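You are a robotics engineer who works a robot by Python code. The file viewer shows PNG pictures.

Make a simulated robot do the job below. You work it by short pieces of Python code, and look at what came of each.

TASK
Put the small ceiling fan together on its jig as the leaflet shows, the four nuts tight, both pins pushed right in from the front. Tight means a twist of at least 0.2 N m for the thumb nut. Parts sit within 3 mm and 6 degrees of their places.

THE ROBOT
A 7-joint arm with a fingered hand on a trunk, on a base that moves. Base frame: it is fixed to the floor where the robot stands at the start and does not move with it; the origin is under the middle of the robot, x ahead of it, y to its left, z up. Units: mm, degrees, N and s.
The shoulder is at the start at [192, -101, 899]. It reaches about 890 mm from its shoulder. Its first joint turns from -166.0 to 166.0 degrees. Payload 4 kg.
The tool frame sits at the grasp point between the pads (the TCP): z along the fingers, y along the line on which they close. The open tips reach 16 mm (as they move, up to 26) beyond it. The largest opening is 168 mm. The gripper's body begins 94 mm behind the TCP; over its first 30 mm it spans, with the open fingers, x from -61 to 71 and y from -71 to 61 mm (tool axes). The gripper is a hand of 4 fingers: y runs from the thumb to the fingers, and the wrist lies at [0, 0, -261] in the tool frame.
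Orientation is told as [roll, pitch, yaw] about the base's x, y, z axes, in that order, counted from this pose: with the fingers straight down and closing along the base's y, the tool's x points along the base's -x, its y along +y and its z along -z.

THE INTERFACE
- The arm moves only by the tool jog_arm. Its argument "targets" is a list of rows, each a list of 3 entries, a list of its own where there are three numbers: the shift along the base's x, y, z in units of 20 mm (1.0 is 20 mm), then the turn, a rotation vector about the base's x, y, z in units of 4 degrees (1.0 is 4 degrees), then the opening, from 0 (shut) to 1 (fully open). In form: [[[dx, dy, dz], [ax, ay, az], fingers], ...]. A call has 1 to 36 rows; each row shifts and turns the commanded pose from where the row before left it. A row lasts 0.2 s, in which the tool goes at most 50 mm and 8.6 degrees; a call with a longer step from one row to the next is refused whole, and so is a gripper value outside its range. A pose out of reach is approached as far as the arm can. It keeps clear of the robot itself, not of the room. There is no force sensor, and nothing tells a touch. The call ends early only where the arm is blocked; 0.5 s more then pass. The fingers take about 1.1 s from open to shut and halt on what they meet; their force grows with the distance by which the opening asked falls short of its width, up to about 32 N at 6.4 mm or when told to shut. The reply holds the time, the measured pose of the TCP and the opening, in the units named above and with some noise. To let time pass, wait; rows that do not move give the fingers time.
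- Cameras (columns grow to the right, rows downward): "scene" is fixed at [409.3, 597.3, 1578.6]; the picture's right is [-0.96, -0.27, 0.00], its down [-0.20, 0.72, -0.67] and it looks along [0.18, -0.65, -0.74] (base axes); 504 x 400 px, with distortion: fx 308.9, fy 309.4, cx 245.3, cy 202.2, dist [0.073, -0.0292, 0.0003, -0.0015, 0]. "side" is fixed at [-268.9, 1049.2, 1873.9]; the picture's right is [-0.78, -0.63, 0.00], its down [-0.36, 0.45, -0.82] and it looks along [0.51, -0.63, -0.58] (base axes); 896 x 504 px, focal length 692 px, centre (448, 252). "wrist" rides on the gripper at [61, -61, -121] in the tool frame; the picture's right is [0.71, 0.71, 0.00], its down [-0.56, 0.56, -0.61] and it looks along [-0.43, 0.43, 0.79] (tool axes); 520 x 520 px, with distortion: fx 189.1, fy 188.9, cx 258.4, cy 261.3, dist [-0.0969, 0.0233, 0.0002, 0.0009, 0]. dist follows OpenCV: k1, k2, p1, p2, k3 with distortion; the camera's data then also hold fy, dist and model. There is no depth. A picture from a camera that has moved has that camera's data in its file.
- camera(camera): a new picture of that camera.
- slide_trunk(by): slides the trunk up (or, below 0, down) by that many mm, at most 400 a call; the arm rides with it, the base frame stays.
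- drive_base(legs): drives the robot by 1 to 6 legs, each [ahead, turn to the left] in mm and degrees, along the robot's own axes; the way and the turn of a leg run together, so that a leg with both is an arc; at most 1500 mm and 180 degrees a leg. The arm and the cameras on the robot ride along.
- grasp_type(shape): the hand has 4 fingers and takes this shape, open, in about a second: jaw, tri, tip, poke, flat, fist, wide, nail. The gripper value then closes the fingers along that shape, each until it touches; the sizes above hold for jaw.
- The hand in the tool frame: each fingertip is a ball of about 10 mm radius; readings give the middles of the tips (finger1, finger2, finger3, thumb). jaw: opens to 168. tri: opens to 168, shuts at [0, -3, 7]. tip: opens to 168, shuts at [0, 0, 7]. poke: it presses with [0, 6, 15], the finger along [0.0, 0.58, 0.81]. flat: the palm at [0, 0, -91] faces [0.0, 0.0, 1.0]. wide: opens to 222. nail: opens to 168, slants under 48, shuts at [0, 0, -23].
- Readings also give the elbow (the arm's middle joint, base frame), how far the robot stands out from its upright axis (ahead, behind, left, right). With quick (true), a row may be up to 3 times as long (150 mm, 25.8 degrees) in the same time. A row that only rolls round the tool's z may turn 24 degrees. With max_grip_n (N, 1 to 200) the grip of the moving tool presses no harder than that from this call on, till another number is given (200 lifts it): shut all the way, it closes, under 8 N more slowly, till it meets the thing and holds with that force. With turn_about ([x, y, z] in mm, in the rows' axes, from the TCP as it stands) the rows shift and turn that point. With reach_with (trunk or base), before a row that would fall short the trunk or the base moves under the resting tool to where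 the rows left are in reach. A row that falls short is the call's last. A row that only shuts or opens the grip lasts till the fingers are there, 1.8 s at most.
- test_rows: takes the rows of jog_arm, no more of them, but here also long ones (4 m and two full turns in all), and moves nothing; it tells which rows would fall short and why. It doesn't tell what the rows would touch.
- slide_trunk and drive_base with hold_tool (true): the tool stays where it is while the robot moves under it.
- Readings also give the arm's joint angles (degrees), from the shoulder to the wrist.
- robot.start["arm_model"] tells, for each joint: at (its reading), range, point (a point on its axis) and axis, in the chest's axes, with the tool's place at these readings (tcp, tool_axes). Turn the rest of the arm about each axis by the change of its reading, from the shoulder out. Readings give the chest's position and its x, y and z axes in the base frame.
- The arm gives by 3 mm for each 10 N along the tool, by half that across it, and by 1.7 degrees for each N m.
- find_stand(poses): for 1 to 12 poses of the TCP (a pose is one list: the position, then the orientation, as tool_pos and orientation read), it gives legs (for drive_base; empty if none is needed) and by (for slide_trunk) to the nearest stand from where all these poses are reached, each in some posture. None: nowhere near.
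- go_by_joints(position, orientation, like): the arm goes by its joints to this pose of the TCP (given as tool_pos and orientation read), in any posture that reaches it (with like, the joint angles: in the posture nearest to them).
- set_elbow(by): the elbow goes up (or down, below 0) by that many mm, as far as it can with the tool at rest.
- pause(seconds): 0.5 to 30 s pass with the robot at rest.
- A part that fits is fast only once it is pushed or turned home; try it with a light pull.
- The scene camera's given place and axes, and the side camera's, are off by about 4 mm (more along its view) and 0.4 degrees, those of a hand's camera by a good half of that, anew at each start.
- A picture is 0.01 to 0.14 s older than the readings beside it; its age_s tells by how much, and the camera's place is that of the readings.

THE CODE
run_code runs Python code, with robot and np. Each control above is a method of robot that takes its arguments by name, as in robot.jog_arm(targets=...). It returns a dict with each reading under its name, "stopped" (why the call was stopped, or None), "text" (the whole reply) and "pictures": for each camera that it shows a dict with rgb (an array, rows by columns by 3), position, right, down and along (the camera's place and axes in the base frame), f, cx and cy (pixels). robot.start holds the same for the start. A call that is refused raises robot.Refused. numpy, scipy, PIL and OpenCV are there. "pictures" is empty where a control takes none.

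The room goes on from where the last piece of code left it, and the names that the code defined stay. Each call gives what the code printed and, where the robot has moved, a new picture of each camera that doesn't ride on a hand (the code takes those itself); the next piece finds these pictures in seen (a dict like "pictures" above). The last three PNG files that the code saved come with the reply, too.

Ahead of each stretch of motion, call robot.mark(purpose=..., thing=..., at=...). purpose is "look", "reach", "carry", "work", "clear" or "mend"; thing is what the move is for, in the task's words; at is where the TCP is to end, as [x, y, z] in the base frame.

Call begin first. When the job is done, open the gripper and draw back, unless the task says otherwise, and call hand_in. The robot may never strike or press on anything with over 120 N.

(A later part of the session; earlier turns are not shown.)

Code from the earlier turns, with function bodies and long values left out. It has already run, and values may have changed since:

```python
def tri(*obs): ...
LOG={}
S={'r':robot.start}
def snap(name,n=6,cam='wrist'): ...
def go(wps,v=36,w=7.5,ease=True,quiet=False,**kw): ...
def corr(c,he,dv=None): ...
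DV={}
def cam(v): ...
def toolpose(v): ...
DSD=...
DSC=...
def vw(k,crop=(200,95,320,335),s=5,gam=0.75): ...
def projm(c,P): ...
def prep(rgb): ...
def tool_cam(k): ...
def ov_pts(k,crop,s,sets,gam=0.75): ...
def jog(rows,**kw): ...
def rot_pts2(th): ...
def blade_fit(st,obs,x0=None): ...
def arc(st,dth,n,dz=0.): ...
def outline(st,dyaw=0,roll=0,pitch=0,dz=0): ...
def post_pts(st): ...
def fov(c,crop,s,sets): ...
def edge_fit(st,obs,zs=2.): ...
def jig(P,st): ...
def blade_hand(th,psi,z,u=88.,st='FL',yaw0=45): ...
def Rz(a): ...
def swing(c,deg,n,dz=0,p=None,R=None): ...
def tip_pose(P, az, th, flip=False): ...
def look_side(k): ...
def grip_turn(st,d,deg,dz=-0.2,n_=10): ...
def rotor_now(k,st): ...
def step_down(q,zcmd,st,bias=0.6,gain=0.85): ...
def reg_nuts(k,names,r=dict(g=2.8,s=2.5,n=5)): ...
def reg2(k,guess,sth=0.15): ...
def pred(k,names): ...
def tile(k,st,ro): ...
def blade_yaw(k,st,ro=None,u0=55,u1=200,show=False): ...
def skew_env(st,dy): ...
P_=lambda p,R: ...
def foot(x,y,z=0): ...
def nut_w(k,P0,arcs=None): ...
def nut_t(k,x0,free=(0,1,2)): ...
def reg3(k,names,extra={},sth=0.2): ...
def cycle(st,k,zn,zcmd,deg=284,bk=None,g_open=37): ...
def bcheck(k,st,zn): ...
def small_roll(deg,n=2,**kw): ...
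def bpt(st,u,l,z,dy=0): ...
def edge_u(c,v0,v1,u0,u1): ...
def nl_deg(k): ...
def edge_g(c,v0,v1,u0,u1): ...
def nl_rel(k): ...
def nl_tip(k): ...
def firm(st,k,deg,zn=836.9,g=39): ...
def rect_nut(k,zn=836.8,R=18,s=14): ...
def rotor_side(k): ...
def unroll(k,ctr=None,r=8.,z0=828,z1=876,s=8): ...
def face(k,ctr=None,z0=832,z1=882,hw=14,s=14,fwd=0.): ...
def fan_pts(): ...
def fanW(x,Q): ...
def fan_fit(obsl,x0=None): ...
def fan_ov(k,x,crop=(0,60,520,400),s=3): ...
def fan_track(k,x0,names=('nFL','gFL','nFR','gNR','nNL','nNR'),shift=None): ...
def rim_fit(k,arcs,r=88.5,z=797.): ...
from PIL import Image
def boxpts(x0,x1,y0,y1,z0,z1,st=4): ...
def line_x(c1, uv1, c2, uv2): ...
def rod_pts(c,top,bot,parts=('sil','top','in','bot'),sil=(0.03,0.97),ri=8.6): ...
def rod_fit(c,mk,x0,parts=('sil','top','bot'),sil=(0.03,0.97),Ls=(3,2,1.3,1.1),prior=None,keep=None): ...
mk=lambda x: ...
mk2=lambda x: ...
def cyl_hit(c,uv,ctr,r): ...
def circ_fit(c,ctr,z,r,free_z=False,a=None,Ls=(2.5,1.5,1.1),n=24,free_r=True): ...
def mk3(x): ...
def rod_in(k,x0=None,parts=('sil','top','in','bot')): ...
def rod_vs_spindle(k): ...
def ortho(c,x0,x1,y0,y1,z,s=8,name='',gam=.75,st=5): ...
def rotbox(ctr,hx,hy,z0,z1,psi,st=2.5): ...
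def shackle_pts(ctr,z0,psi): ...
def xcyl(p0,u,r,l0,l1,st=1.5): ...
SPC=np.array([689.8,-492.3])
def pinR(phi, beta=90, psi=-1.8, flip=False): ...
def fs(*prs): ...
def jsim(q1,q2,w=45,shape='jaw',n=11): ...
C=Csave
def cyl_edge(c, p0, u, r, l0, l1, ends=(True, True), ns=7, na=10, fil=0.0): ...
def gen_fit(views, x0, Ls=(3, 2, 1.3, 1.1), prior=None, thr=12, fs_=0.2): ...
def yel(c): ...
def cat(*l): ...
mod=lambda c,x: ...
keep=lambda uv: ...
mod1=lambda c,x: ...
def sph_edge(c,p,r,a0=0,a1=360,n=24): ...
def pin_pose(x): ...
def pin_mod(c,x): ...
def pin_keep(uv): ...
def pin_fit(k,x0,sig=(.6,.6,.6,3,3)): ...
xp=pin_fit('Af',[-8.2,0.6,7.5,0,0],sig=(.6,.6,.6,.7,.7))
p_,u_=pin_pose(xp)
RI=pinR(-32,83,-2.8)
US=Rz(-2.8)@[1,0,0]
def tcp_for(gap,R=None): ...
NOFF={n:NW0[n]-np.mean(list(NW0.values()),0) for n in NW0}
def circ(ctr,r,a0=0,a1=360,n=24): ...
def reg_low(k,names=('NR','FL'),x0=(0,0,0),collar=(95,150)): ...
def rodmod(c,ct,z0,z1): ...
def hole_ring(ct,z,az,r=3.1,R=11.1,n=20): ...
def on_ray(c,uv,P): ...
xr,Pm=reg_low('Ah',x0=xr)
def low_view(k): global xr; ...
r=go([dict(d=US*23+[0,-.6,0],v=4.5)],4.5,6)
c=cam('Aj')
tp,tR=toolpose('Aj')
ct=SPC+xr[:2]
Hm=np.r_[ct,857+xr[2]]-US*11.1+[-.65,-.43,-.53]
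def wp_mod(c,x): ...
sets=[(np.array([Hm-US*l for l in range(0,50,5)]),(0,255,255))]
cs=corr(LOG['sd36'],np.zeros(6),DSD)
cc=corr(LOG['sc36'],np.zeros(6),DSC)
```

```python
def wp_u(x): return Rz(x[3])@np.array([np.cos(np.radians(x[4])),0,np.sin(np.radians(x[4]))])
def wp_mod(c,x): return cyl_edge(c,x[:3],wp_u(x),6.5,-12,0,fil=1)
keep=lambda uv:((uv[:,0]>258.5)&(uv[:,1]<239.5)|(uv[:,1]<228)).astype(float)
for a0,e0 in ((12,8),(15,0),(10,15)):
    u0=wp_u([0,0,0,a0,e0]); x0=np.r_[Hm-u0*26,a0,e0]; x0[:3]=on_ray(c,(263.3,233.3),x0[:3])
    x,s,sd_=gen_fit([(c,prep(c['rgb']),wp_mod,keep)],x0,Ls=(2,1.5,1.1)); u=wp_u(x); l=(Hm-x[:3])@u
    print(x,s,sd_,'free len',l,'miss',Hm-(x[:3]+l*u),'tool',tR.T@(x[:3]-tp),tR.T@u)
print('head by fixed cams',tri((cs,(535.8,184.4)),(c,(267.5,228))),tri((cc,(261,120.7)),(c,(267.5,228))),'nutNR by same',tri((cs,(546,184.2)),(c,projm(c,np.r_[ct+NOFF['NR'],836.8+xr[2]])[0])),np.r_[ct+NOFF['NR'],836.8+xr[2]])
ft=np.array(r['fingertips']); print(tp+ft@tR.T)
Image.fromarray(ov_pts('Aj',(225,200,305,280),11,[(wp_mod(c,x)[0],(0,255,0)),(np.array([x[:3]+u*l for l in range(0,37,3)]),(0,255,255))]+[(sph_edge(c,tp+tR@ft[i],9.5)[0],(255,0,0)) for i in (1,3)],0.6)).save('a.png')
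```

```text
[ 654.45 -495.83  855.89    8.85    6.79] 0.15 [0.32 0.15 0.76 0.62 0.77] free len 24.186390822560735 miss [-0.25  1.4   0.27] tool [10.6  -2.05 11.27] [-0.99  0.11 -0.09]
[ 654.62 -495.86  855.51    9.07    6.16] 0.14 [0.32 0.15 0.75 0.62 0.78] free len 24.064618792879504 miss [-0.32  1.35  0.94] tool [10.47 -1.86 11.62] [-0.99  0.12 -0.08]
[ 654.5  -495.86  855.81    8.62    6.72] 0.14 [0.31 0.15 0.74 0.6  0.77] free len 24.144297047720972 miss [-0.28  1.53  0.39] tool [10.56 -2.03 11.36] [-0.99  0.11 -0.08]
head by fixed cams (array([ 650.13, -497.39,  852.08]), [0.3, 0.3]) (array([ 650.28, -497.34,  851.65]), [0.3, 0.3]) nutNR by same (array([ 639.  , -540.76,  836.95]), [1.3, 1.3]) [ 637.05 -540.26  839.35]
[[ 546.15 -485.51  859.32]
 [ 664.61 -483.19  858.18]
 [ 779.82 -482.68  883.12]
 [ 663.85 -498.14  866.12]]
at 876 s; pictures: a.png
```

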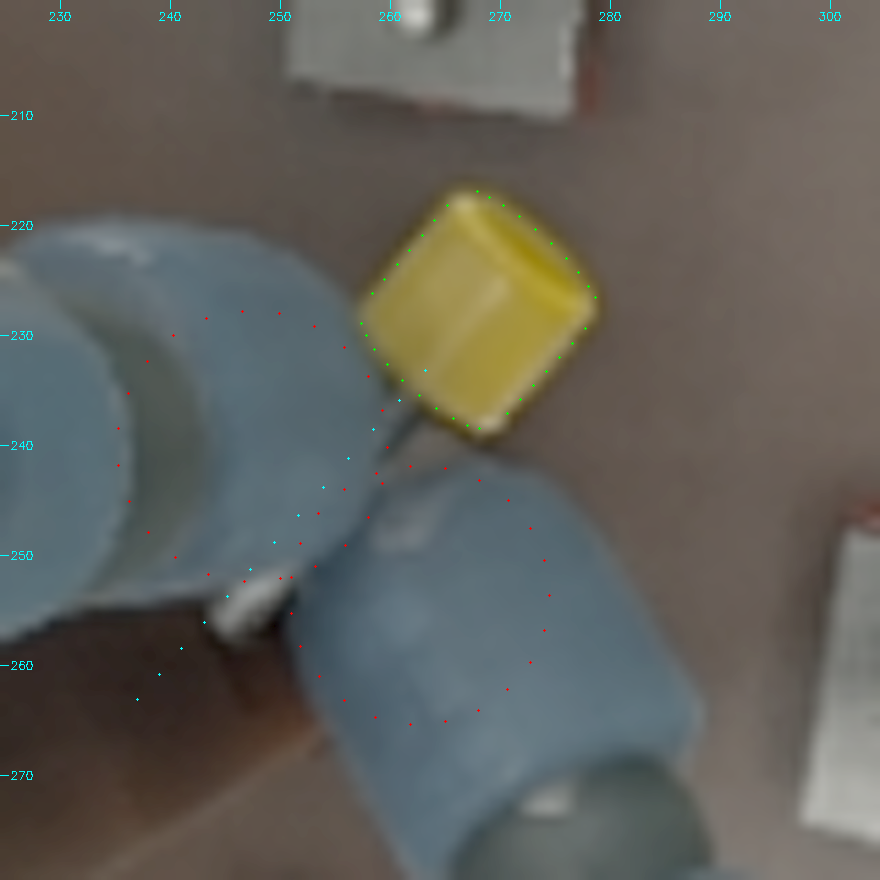

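```python
robot.mark(purpose='mend',thing='pin',at=[648,-489,860])
r=jog([[[0,0,0],[0,0,0],24/168]]); C['g']=24/168; print(S['r']['fingertips'])
def wp_full(c,x): return cat(cyl_edge(c,x[:3],wp_u(x),6.5,-12,0,fil=1),cyl_edge(c,x[:3],wp_u(x),2.5,1,13,ends=(False,False),ns=8))
def pin_state(k,x0,keep=None,mod=None,crop=(225,200,305,280),new=True,Ls=(2.5,1.5,1.1)):
    global xr,Hm,c,tp,tR,ct
    if new: snap(k,8); DV[k]=np.zeros(6)
    xr,Pm=reg_low(k,x0=xr); c=cam(k); tp,tR=toolpose(k); ct=SPC+xr[:2]; Hm=np.r_[ct,857+xr[2]]-US*11.1+[-.65,-.43,-.53]
    ft=np.array(S['r']['fingertips']); mod=wp_full if mod is None else mod
    balls=[(projm(c,tp+tR@ft[i])[0],189*10.3/np.linalg.norm(tp+tR@ft[i]-c['position'])) for i in (3,)]
    def kp(uv):
        m=np.ones(len(uv))
        for q,rad in balls: m[np.hypot(*(uv-q).T)<rad+1]=0; m[(uv[:,0]<q[0])&(np.abs(uv[:,1]-q[1])<rad+2)]=0
        return m if keep is None else m*keep(uv)
    x0=np.array(x0,float).copy(); x0[:3]+=Hm
    x,s,sd_=gen_fit([(c,prep(c['rgb']),mod,kp)],x0,Ls=Ls,prior=(x0,np.array([4,4,4,10,10.]))); u=wp_u(x); l=(Hm-x[:3])@u
    print('pin rel hole',x[:3]-Hm,'yaw,pitch',x[3:],s,sd_,'free len %.1f'%l,'miss',Hm-(x[:3]+l*u),'tool',tR.T@(x[:3]-tp),'tcp rel hole',tp-Hm)
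    im=np.hstack([vw(k,crop,11,.6),ov_pts(k,crop,11,[(mod(c,x)[0],(0,255,0)),(np.array([Hm-US*l for l in range(0,50,5)]),(0,255,255))],0.6)]); Image.fromarray(im).save('a.png')
    return np.r_[x[:3]-Hm,x[3:]]
ps=pin_state('Ak',[-23.5,-4,-3.5,8,7])
Image.fromarray(vw('Ak',(0,100,520,520),2)).save('b.png')
```

```text
t 876.8 pos [664.2, -488.4, 864.8] ori [-32.3, -6.0, 0.7] err [ 0.38 -1.48  0.78] [-0.11, -0.07, -0.23] w 23.2 q [50.9, -57.6, 28.9, 121.3, 35.4, 21.5, -100.7]
[[124.3, -0.3, -13.0], [0.4, 21.1, 6.8], [-124.1, 0.1, -13.3], [-0.1, -21.4, 7.3]]
reg [-0.1   1.43  2.54] 0.27 [0.1  0.08 0.16]
pin rel hole [-23.13  -5.15  -4.16] yaw,pitch [8.49 4.98] 0.15 [0.28 0.12 0.65 0.27 0.8 ] free len 23.9 miss [-0.43  1.64  2.08] tool [10.26 -1.59 12.15] tcp rel hole [-14.02   2.78   6.31]
at 877 s; pictures: scene, side, a.png, b.png
```

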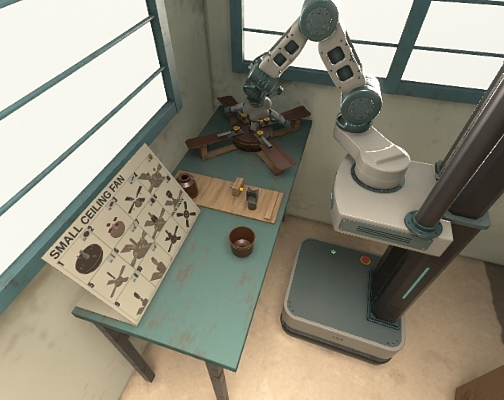

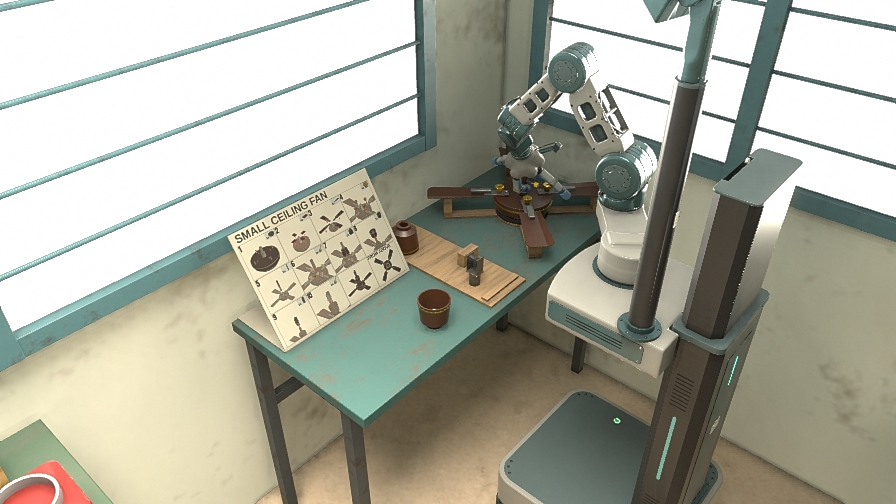

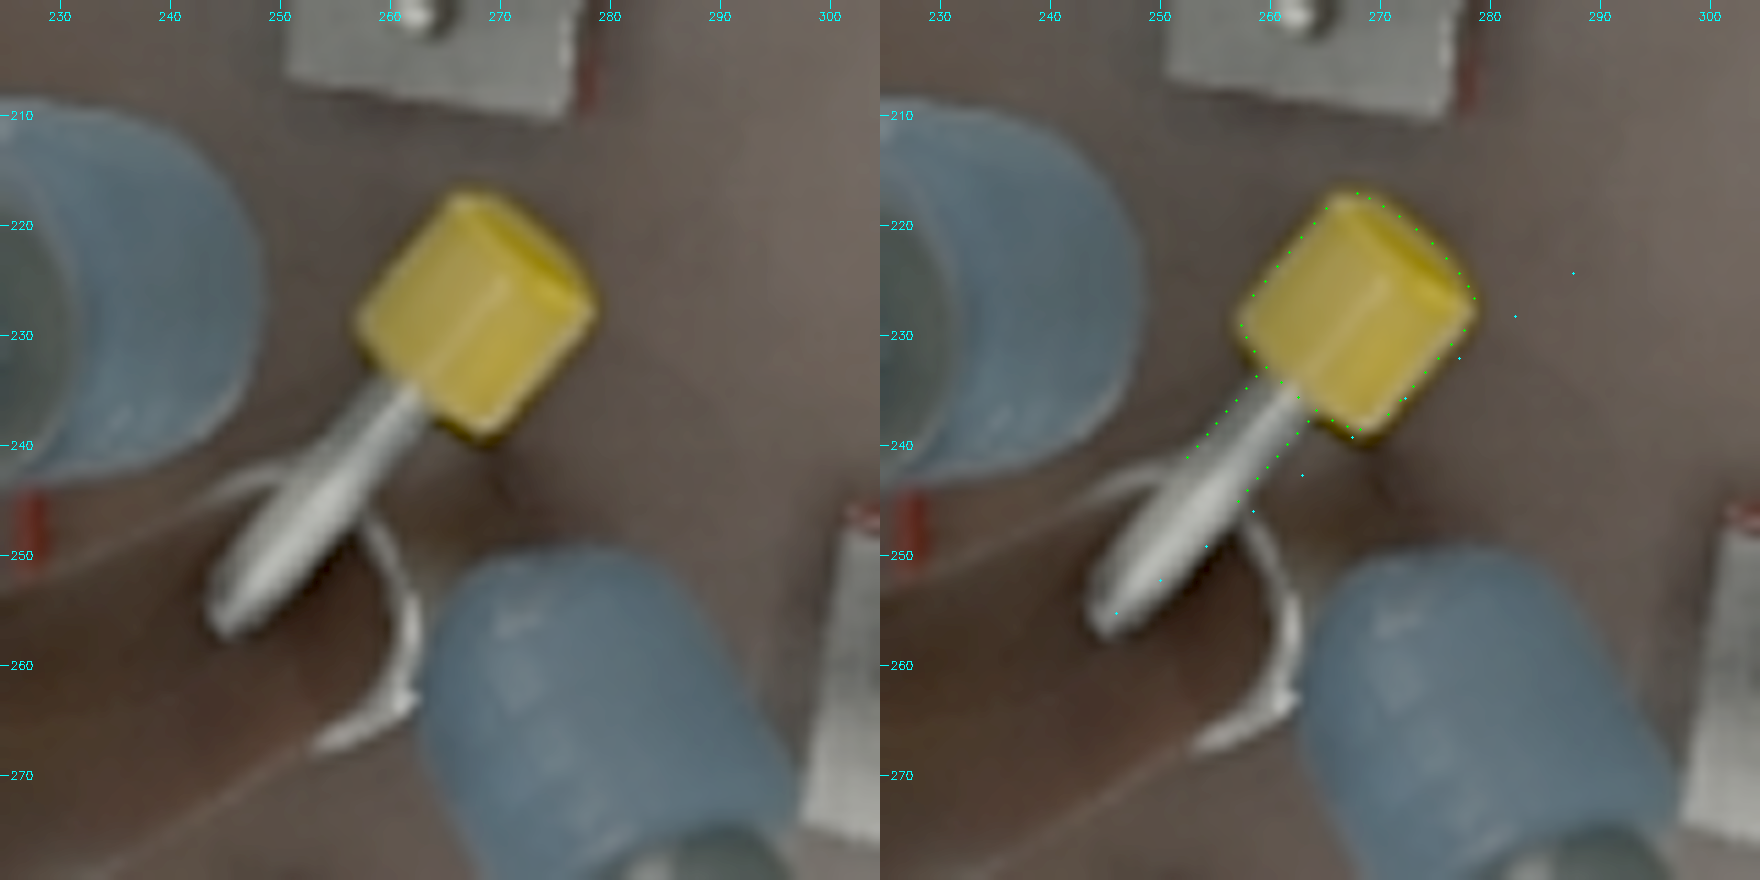

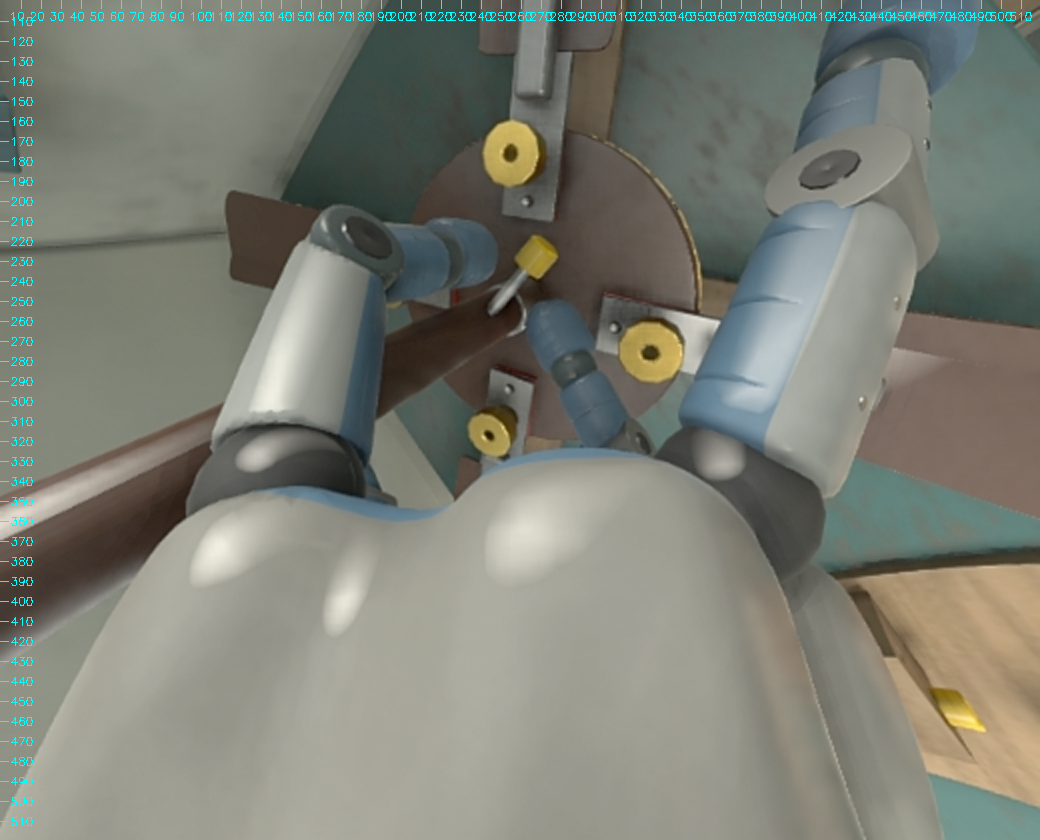

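```python
u=wp_u(ps); head=np.array([-23.2,-5.0,-3.7])-8.5*u
tgt=head-RI@[0,0,6.0]; d=tgt-(tp-Hm); print(tgt,d)
r=go([dict(d=d*[.6,.4,.4],v=7),dict(d=d*[.4,.6,.6],g=20,v=7)],7,6)
ps=pin_state('Al',ps,crop=(215,205,295,285))
```

```text
[-32.15  -3.06   0.61] [-18.13  -5.85  -5.7 ]
t 878.1 pos [646.5, -493.7, 858.6] ori [-32.3, -6.1, 0.7] err [ 0.8  -0.93  0.28] [-0.1  -0.17 -0.23] w 19.3 q [52.5, -58.7, 27.9, 125.0, 34.7, 19.2, -99.4] cz 1089.6
reg [-0.11  1.13  1.63] 0.38 [0.2  0.14 0.28]
pin rel hole [-24.12  -5.08  -3.08] yaw,pitch [9.49 4.83] 0.45 [1.16 0.32 2.15 1.16 3.42] free len 24.8 miss [-0.25  1.01  1.  ] tool [-6.97  0.4   5.67] tcp rel hole [-31.63  -2.51   1.14]
at 878 s; pictures: scene, side, a.png
```

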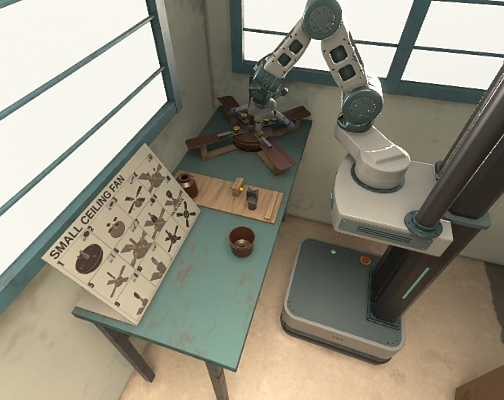

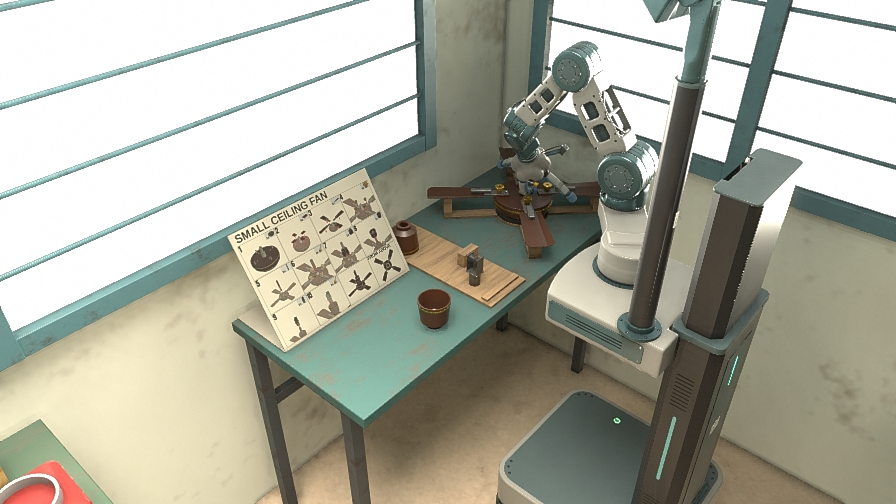

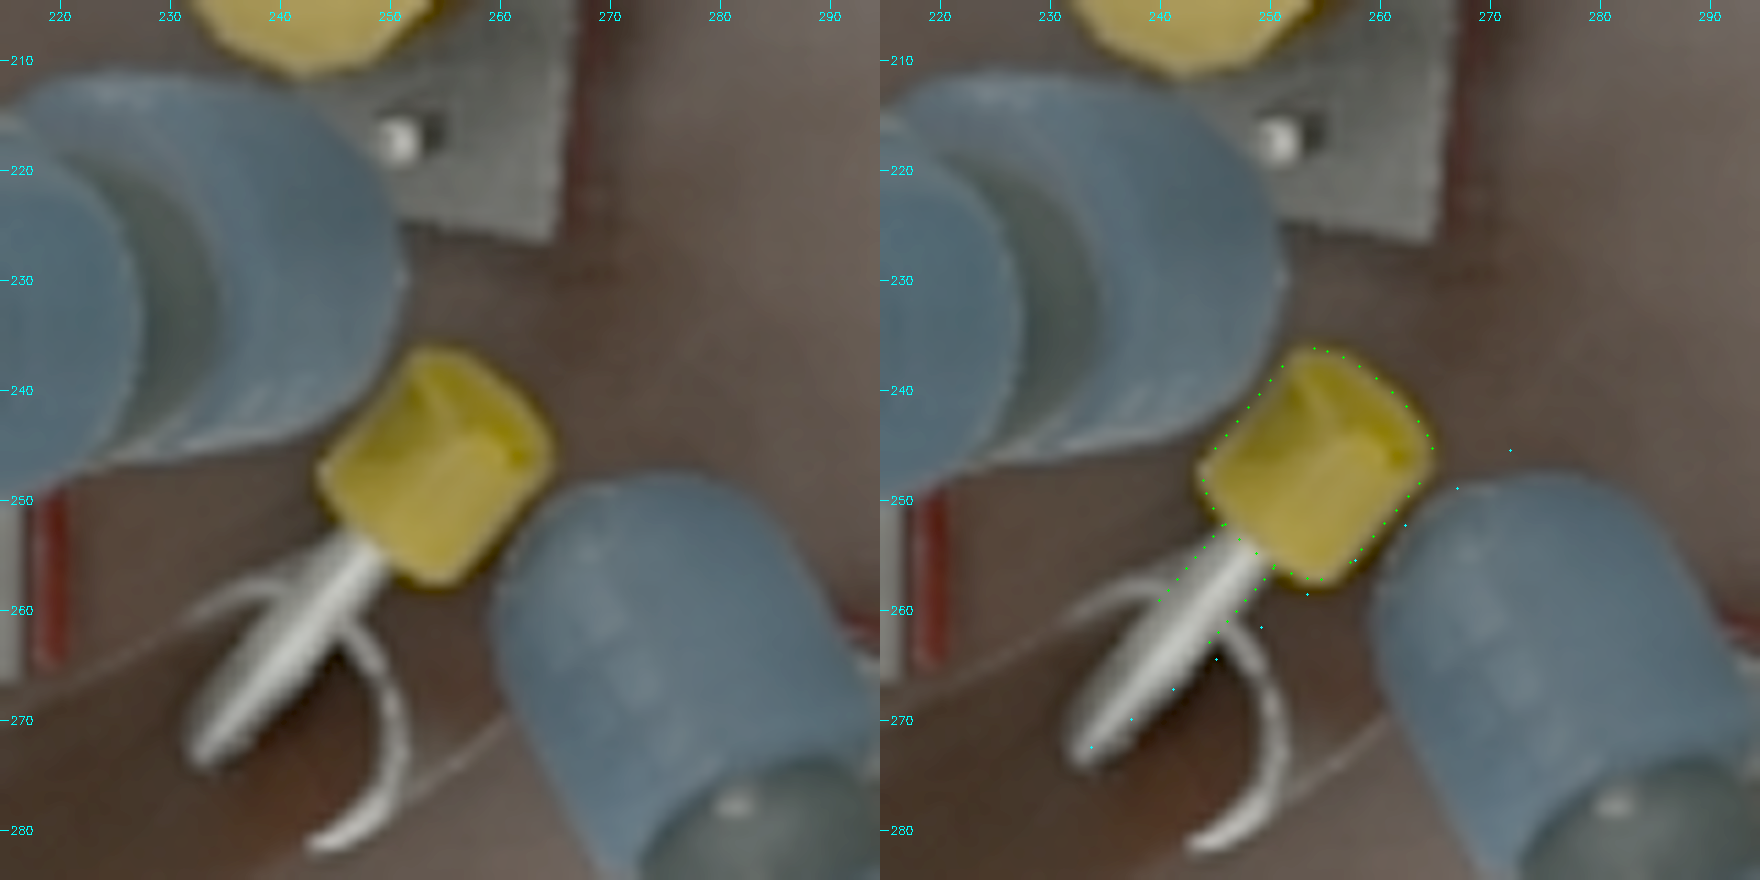

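```python
r=go([dict(d=[-1.5,-.3,-.3],n=1)],5,6,quiet=True)
r=jog([[[0,0,0],[0,0,0],5/168]],max_grip_n=10); C['g']=5/168; print(S['r']['fingertips'])
r=go([dict(d=[3.5,6.0,4.2],v=2.5)],3,6); print(r['fingertips'])
ps=pin_state('Am',[-21,0,0,0,0],crop=(215,215,295,295))
```

```text
t 880.0 pos [644.8, -493.4, 857.6] ori [-32.3, -6.0, 0.7] err [ 0.6  -0.33 -0.42] [-0.11, -0.07, -0.23] w 11.0 q [52.6, -58.7, 27.9, 125.3, 34.6, 18.8, -99.3]
[[110.0, -0.3, -2.2], [-0.5, 13.7, 6.5], [-110.7, 0.3, -2.1], [-0.3, -12.5, 5.5]]
t 881.3 pos [647.0, -487.5, 861.1] ori [-32.3, -6.0, 0.7] err [-0.7  -0.43 -1.12] [-0.11 -0.07 -0.23] w 10.9 q [51.7, -58.8, 27.4, 125.1, 35.0, 19.9, -98.9] cz 1089.6
[[108.5, 0.3, -0.1], [-0.5, 13.7, 6.5], [-108.1, -0.4, -0.4], [-0.3, -12.5, 5.5]]
reg [0.51 1.4  1.86] 0.25 [0.13 0.09 0.17]
pin rel hole [-21.6    0.39  -0.71] yaw,pitch [ -2.03 -21.12] 0.44 [ 2.9   0.42  3.83  1.85 11.42] free len 19.9 miss [3.05 0.27 7.87] tool [-8.04  0.27  5.84] tcp rel hole [-30.18   3.18   3.47]
at 881 s; pictures: scene, side, a.png
```

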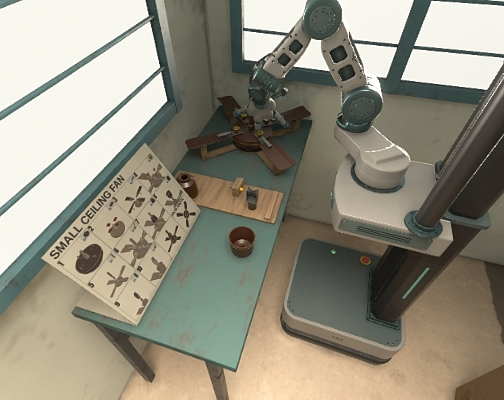

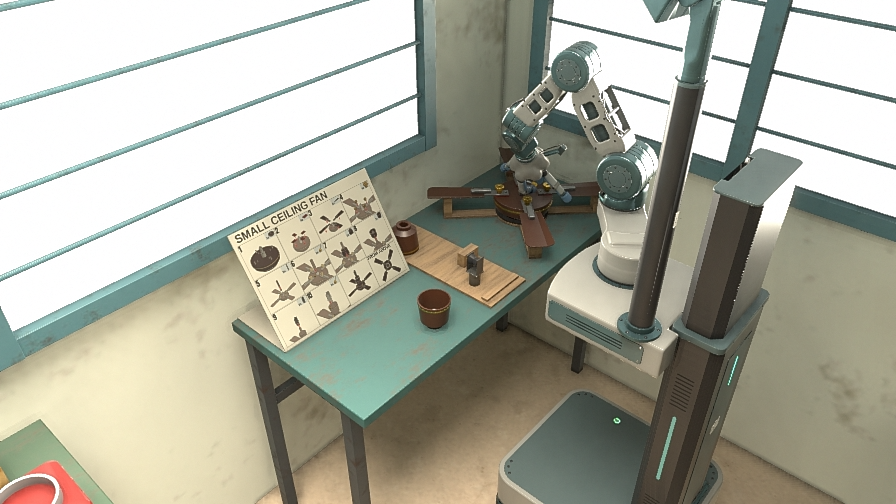

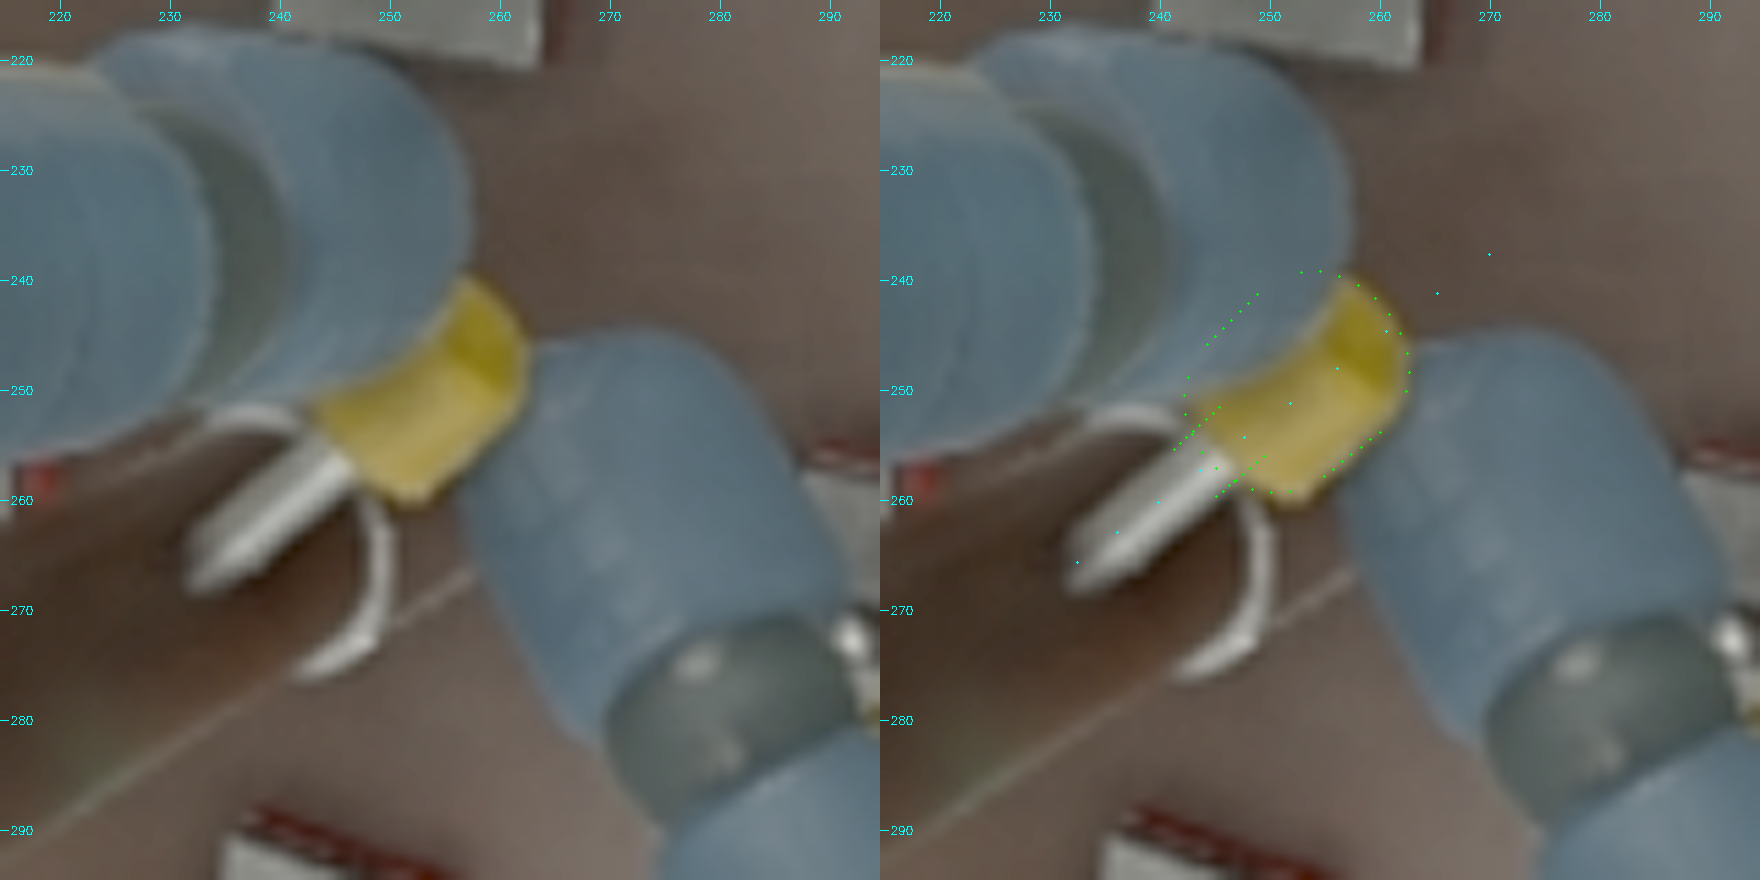

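```python
def yblob(k,box=(235,225,285,270)):
    a=LOG[k]['rgb'].astype(float)[box[1]:box[3],box[0]:box[2]]; m=np.clip(((a[...,0]+a[...,1])/2-a[...,2]-25)/20,0,1)*np.clip((a[...,1]-a[...,2]-15)/15,0,1)
    yy,xx=np.mgrid[box[1]:box[3],box[0]:box[2]]; return np.array([(m*xx).sum()/m.sum(),(m*yy).sum()/m.sum(),m.sum()])
def step_look(k):
    global xr,Hm,c,tp,tR,ct
    snap(k,6); DV[k]=np.zeros(6)
    import io,contextlib
    with contextlib.redirect_stdout(io.StringIO()): xr,Pm=reg_low(k,x0=xr)
    c=cam(k); tp,tR=toolpose(k); ct=SPC+xr[:2]; Hm=np.r_[ct,857+xr[2]]-US*11.1+[-.65,-.43,-.53]
    print(k,'pinch rel hole',tp+tR@[0,0,6.3]-Hm,'head px',yblob(k),S['r']['fingertips'][1],S['r']['fingertips'][3]); return vw(k,(222,225,282,285),8,.6)
print(yblob('Am'))
ims=[vw('Am',(222,225,282,285),8,.6)]
r=go([dict(d=US*5+[0,.4,1.6],v=2.5)],3,6); ims.append(step_look('An'))
Image.fromarray(np.hstack(ims)).save('a.png')
```

```text
[253.93 251.02 199.01]
t 882.3 pos [652.5, -487.7, 863.6] ori [-32.3, -6.0, 0.7] err [-0.19 -0.79 -0.22] [-0.11 -0.07 -0.23] w 10.9 q [51.4, -58.3, 27.6, 124.0, 35.1, 20.6, -99.7] cz 1089.6
An pinch rel hole [-24.52  -0.36   0.46] head px [253.93 250.97 201.4 ] [-0.5, 13.7, 6.5] [-0.3, -12.5, 5.5]
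at 882 s; pictures: scene, side, a.png
```

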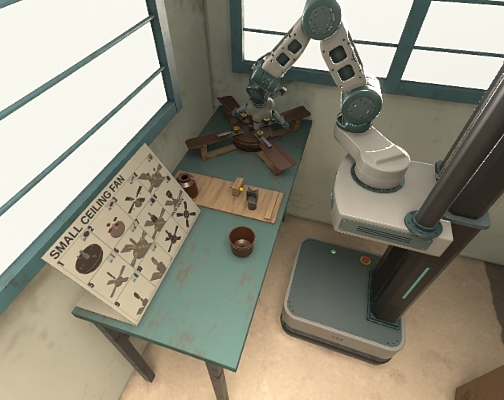

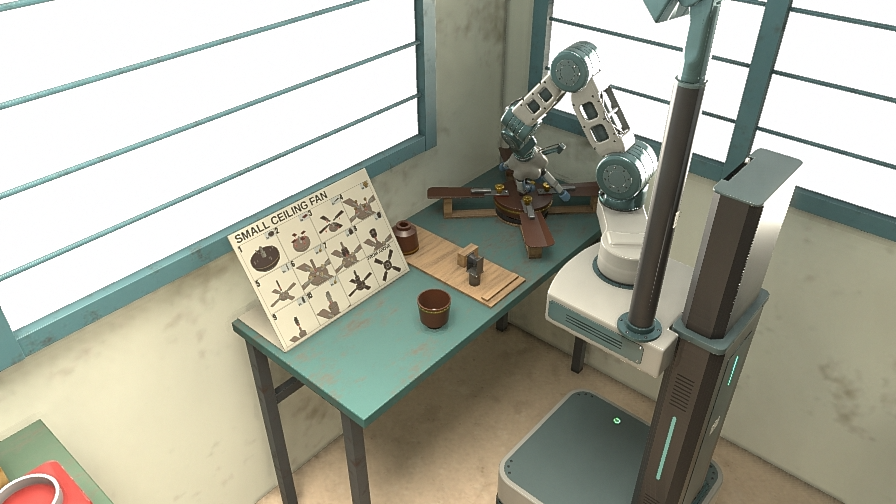

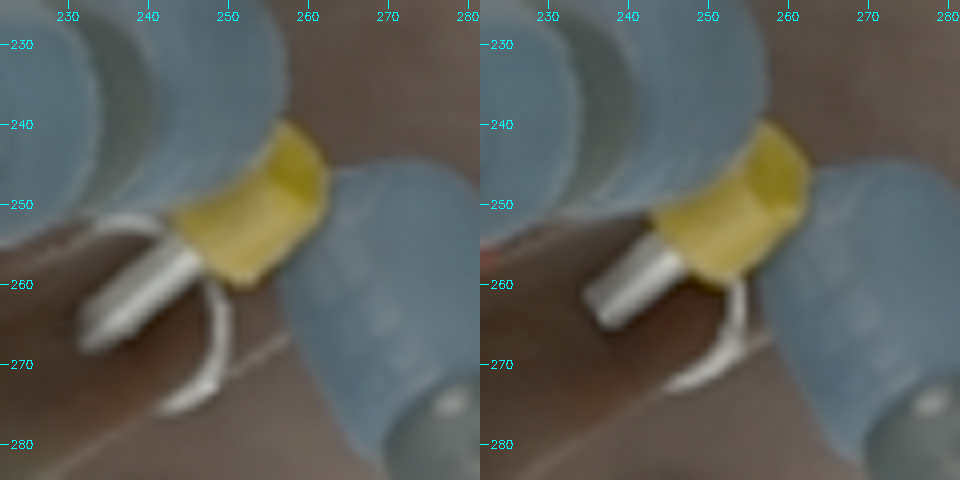

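```python
r=go([dict(d=US*4+[0,.3,-.3],v=2)],2,6); ims.append(step_look('Ao'))
Image.fromarray(np.hstack(ims[-3:])).save('a.png')
```

```text
t 883.4 pos [656.2, -486.5, 864.4] ori [-32.3, -6.0, 0.7] err [-0.48  0.31  0.88] [-0.11 -0.07 -0.23] w 10.9 q [51.0, -57.9, 28.0, 123.2, 35.2, 20.9, -99.9] cz 1089.6
Ao pinch rel hole [-20.82  -0.18   0.72] head px [254.22 250.71 195.44] [-0.5, 13.7, 6.5] [-0.3, -12.5, 5.5]
at 883 s; pictures: scene, side, a.png
```

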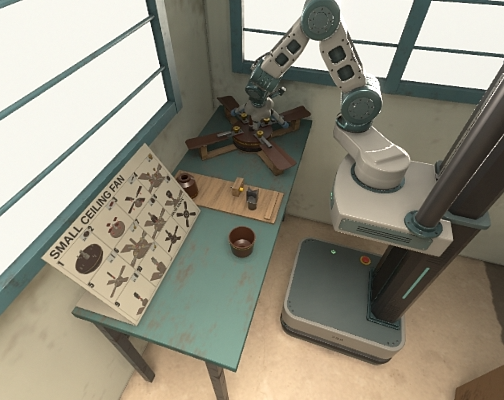

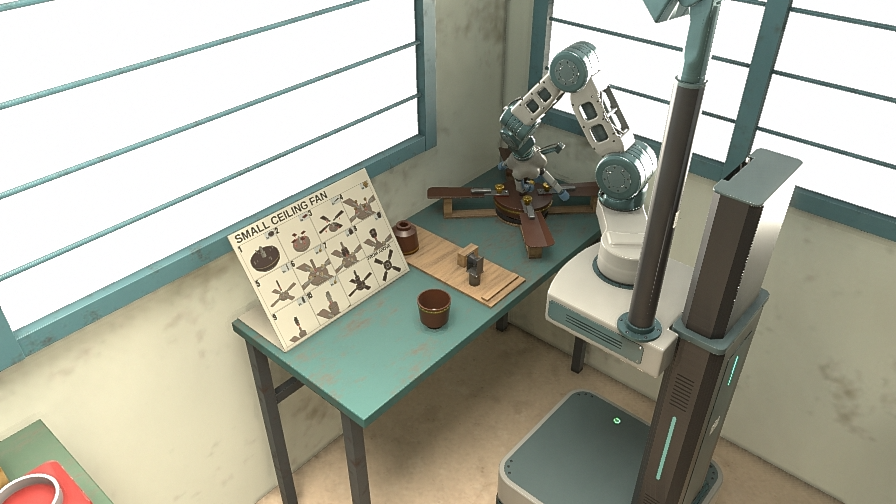

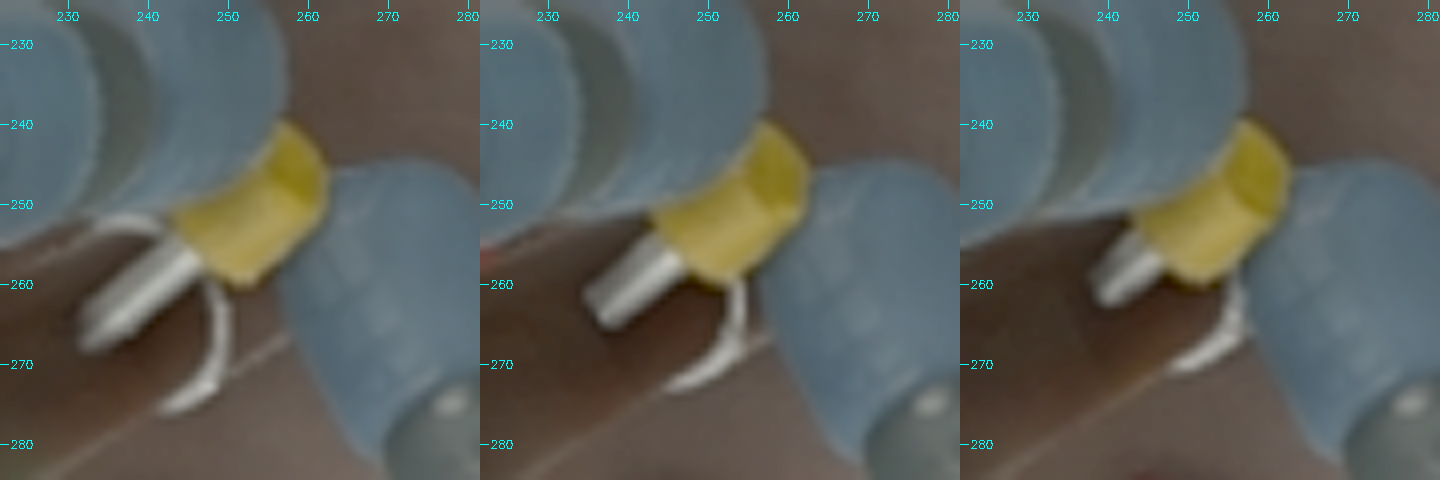

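```python
r=go([dict(d=US*5.5+[0,.2,-.5],v=2.5)],2.5,6); ims.append(step_look('Ap'))
Image.fromarray(np.hstack(ims[-3:])).save('a.png')
```

```text
t 884.4 pos [661.5, -487.0, 861.5] ori [-32.3, -6.0, 0.7] err [-0.68 -0.12 -1.52] [-0.11 -0.07 -0.23] w 10.9 q [50.6, -57.3, 28.7, 122.0, 35.3, 21.2, -100.2] cz 1089.6
Ap pinch rel hole [-15.62   0.21  -0.17] head px [253.9  250.83 191.72] [-0.5, 13.7, 6.5] [-0.3, -12.5, 5.5]
at 884 s; pictures: scene, side, a.png
```

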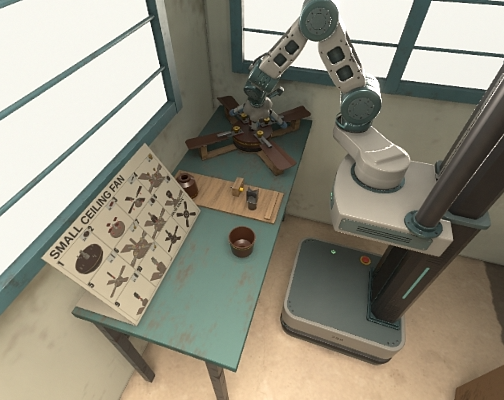

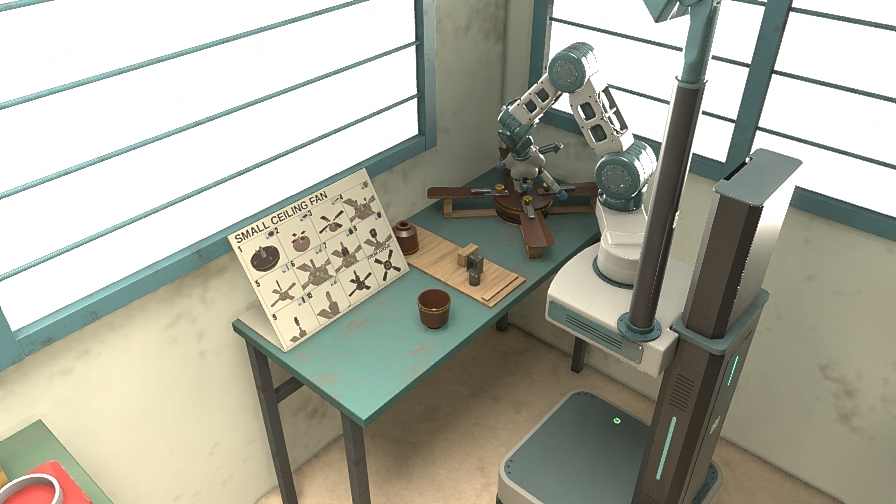

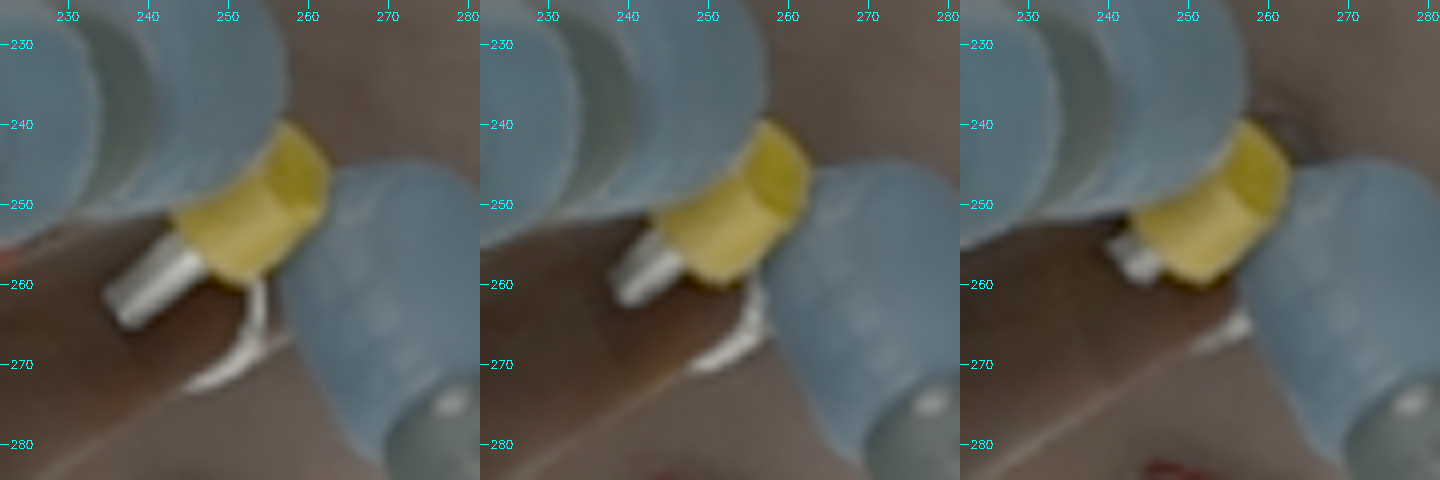

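```python
r=go([dict(d=US*7.5,v=2.5)],2.5,6); ims.append(step_look('Aq'))
Image.fromarray(np.hstack(ims[-3:])).save('a.png')
```

```text
t 885.5 pos [669.0, -488.2, 863.4] ori [-32.3, -5.9, 0.7] err [-0.67 -0.96  0.38] [-0.11  0.03 -0.23] w 11.0 q [50.1, -56.4, 29.7, 120.3, 35.3, 21.7, -101.1] cz 1089.6
Aq pinch rel hole [-8.45 -0.43 -0.67] head px [253.72 249.71 191.16] [-1.0, 12.5, 4.1] [-0.3, -12.9, 5.5]
at 886 s; pictures: scene, side, a.png
```

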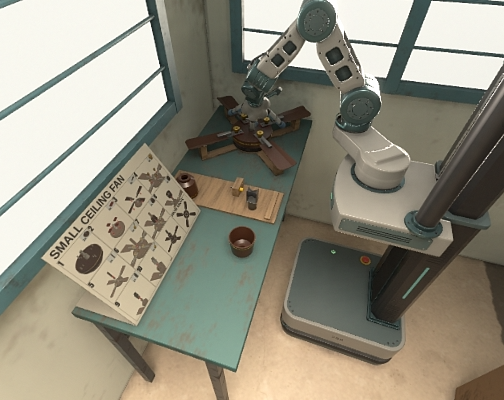

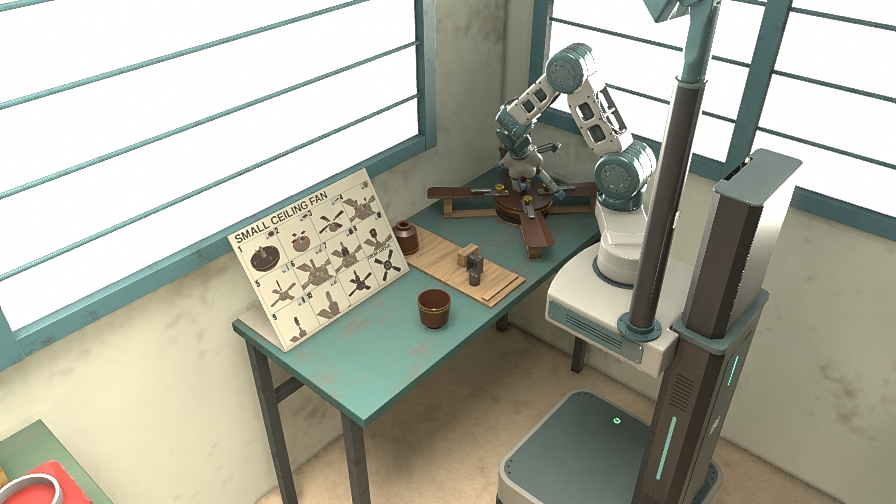

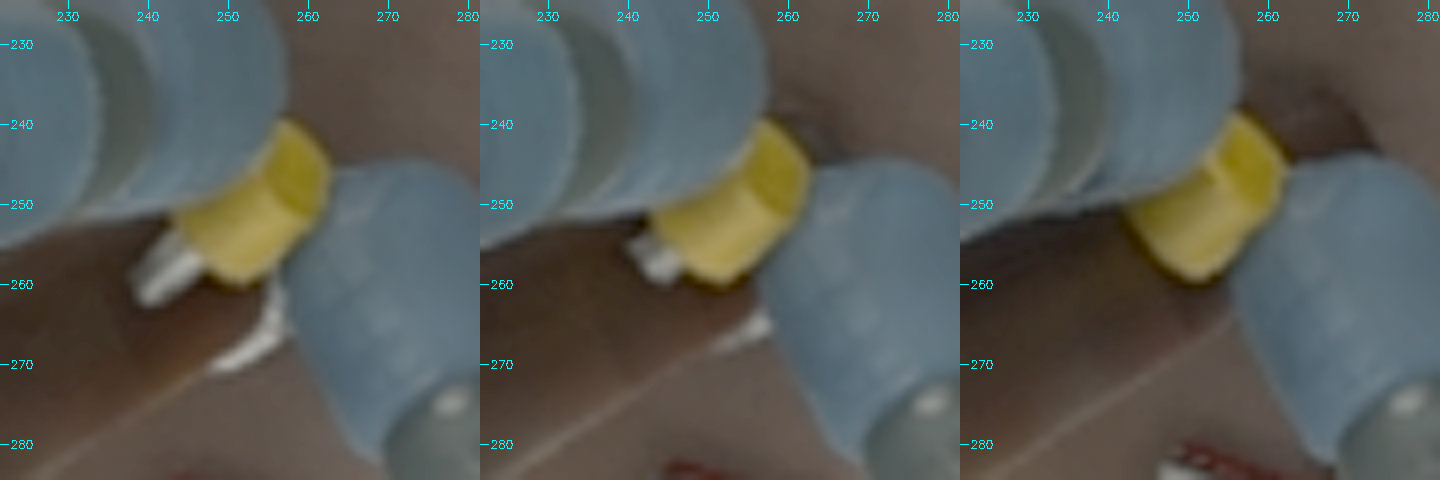

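```python
r=go([dict(d=US*2.8+[0,.5,0],v=1.5)],1.5,6); ims.append(step_look('Ar'))
Image.fromarray(np.hstack(ims[-3:])).save('a.png')
Image.fromarray(vw('Ar',(100,150,400,400),4)).save('b.png')
```

```text
t 886.3 pos [669.5, -487.7, 861.8] ori [-32.2, -5.8, 0.7] err [-2.97 -0.82 -1.22] [-0.01  0.13 -0.22] w 11.5 q [49.9, -56.2, 29.8, 119.9, 35.4, 22.1, -101.3] cz 1089.6
Ar pinch rel hole [-7.81 -0.8   0.1 ] head px [254.38 249.59 188.51] [-1.0, 12.5, 4.1] [-0.3, -12.9, 5.5]
at 886 s; pictures: scene, side, a.png, b.png
```

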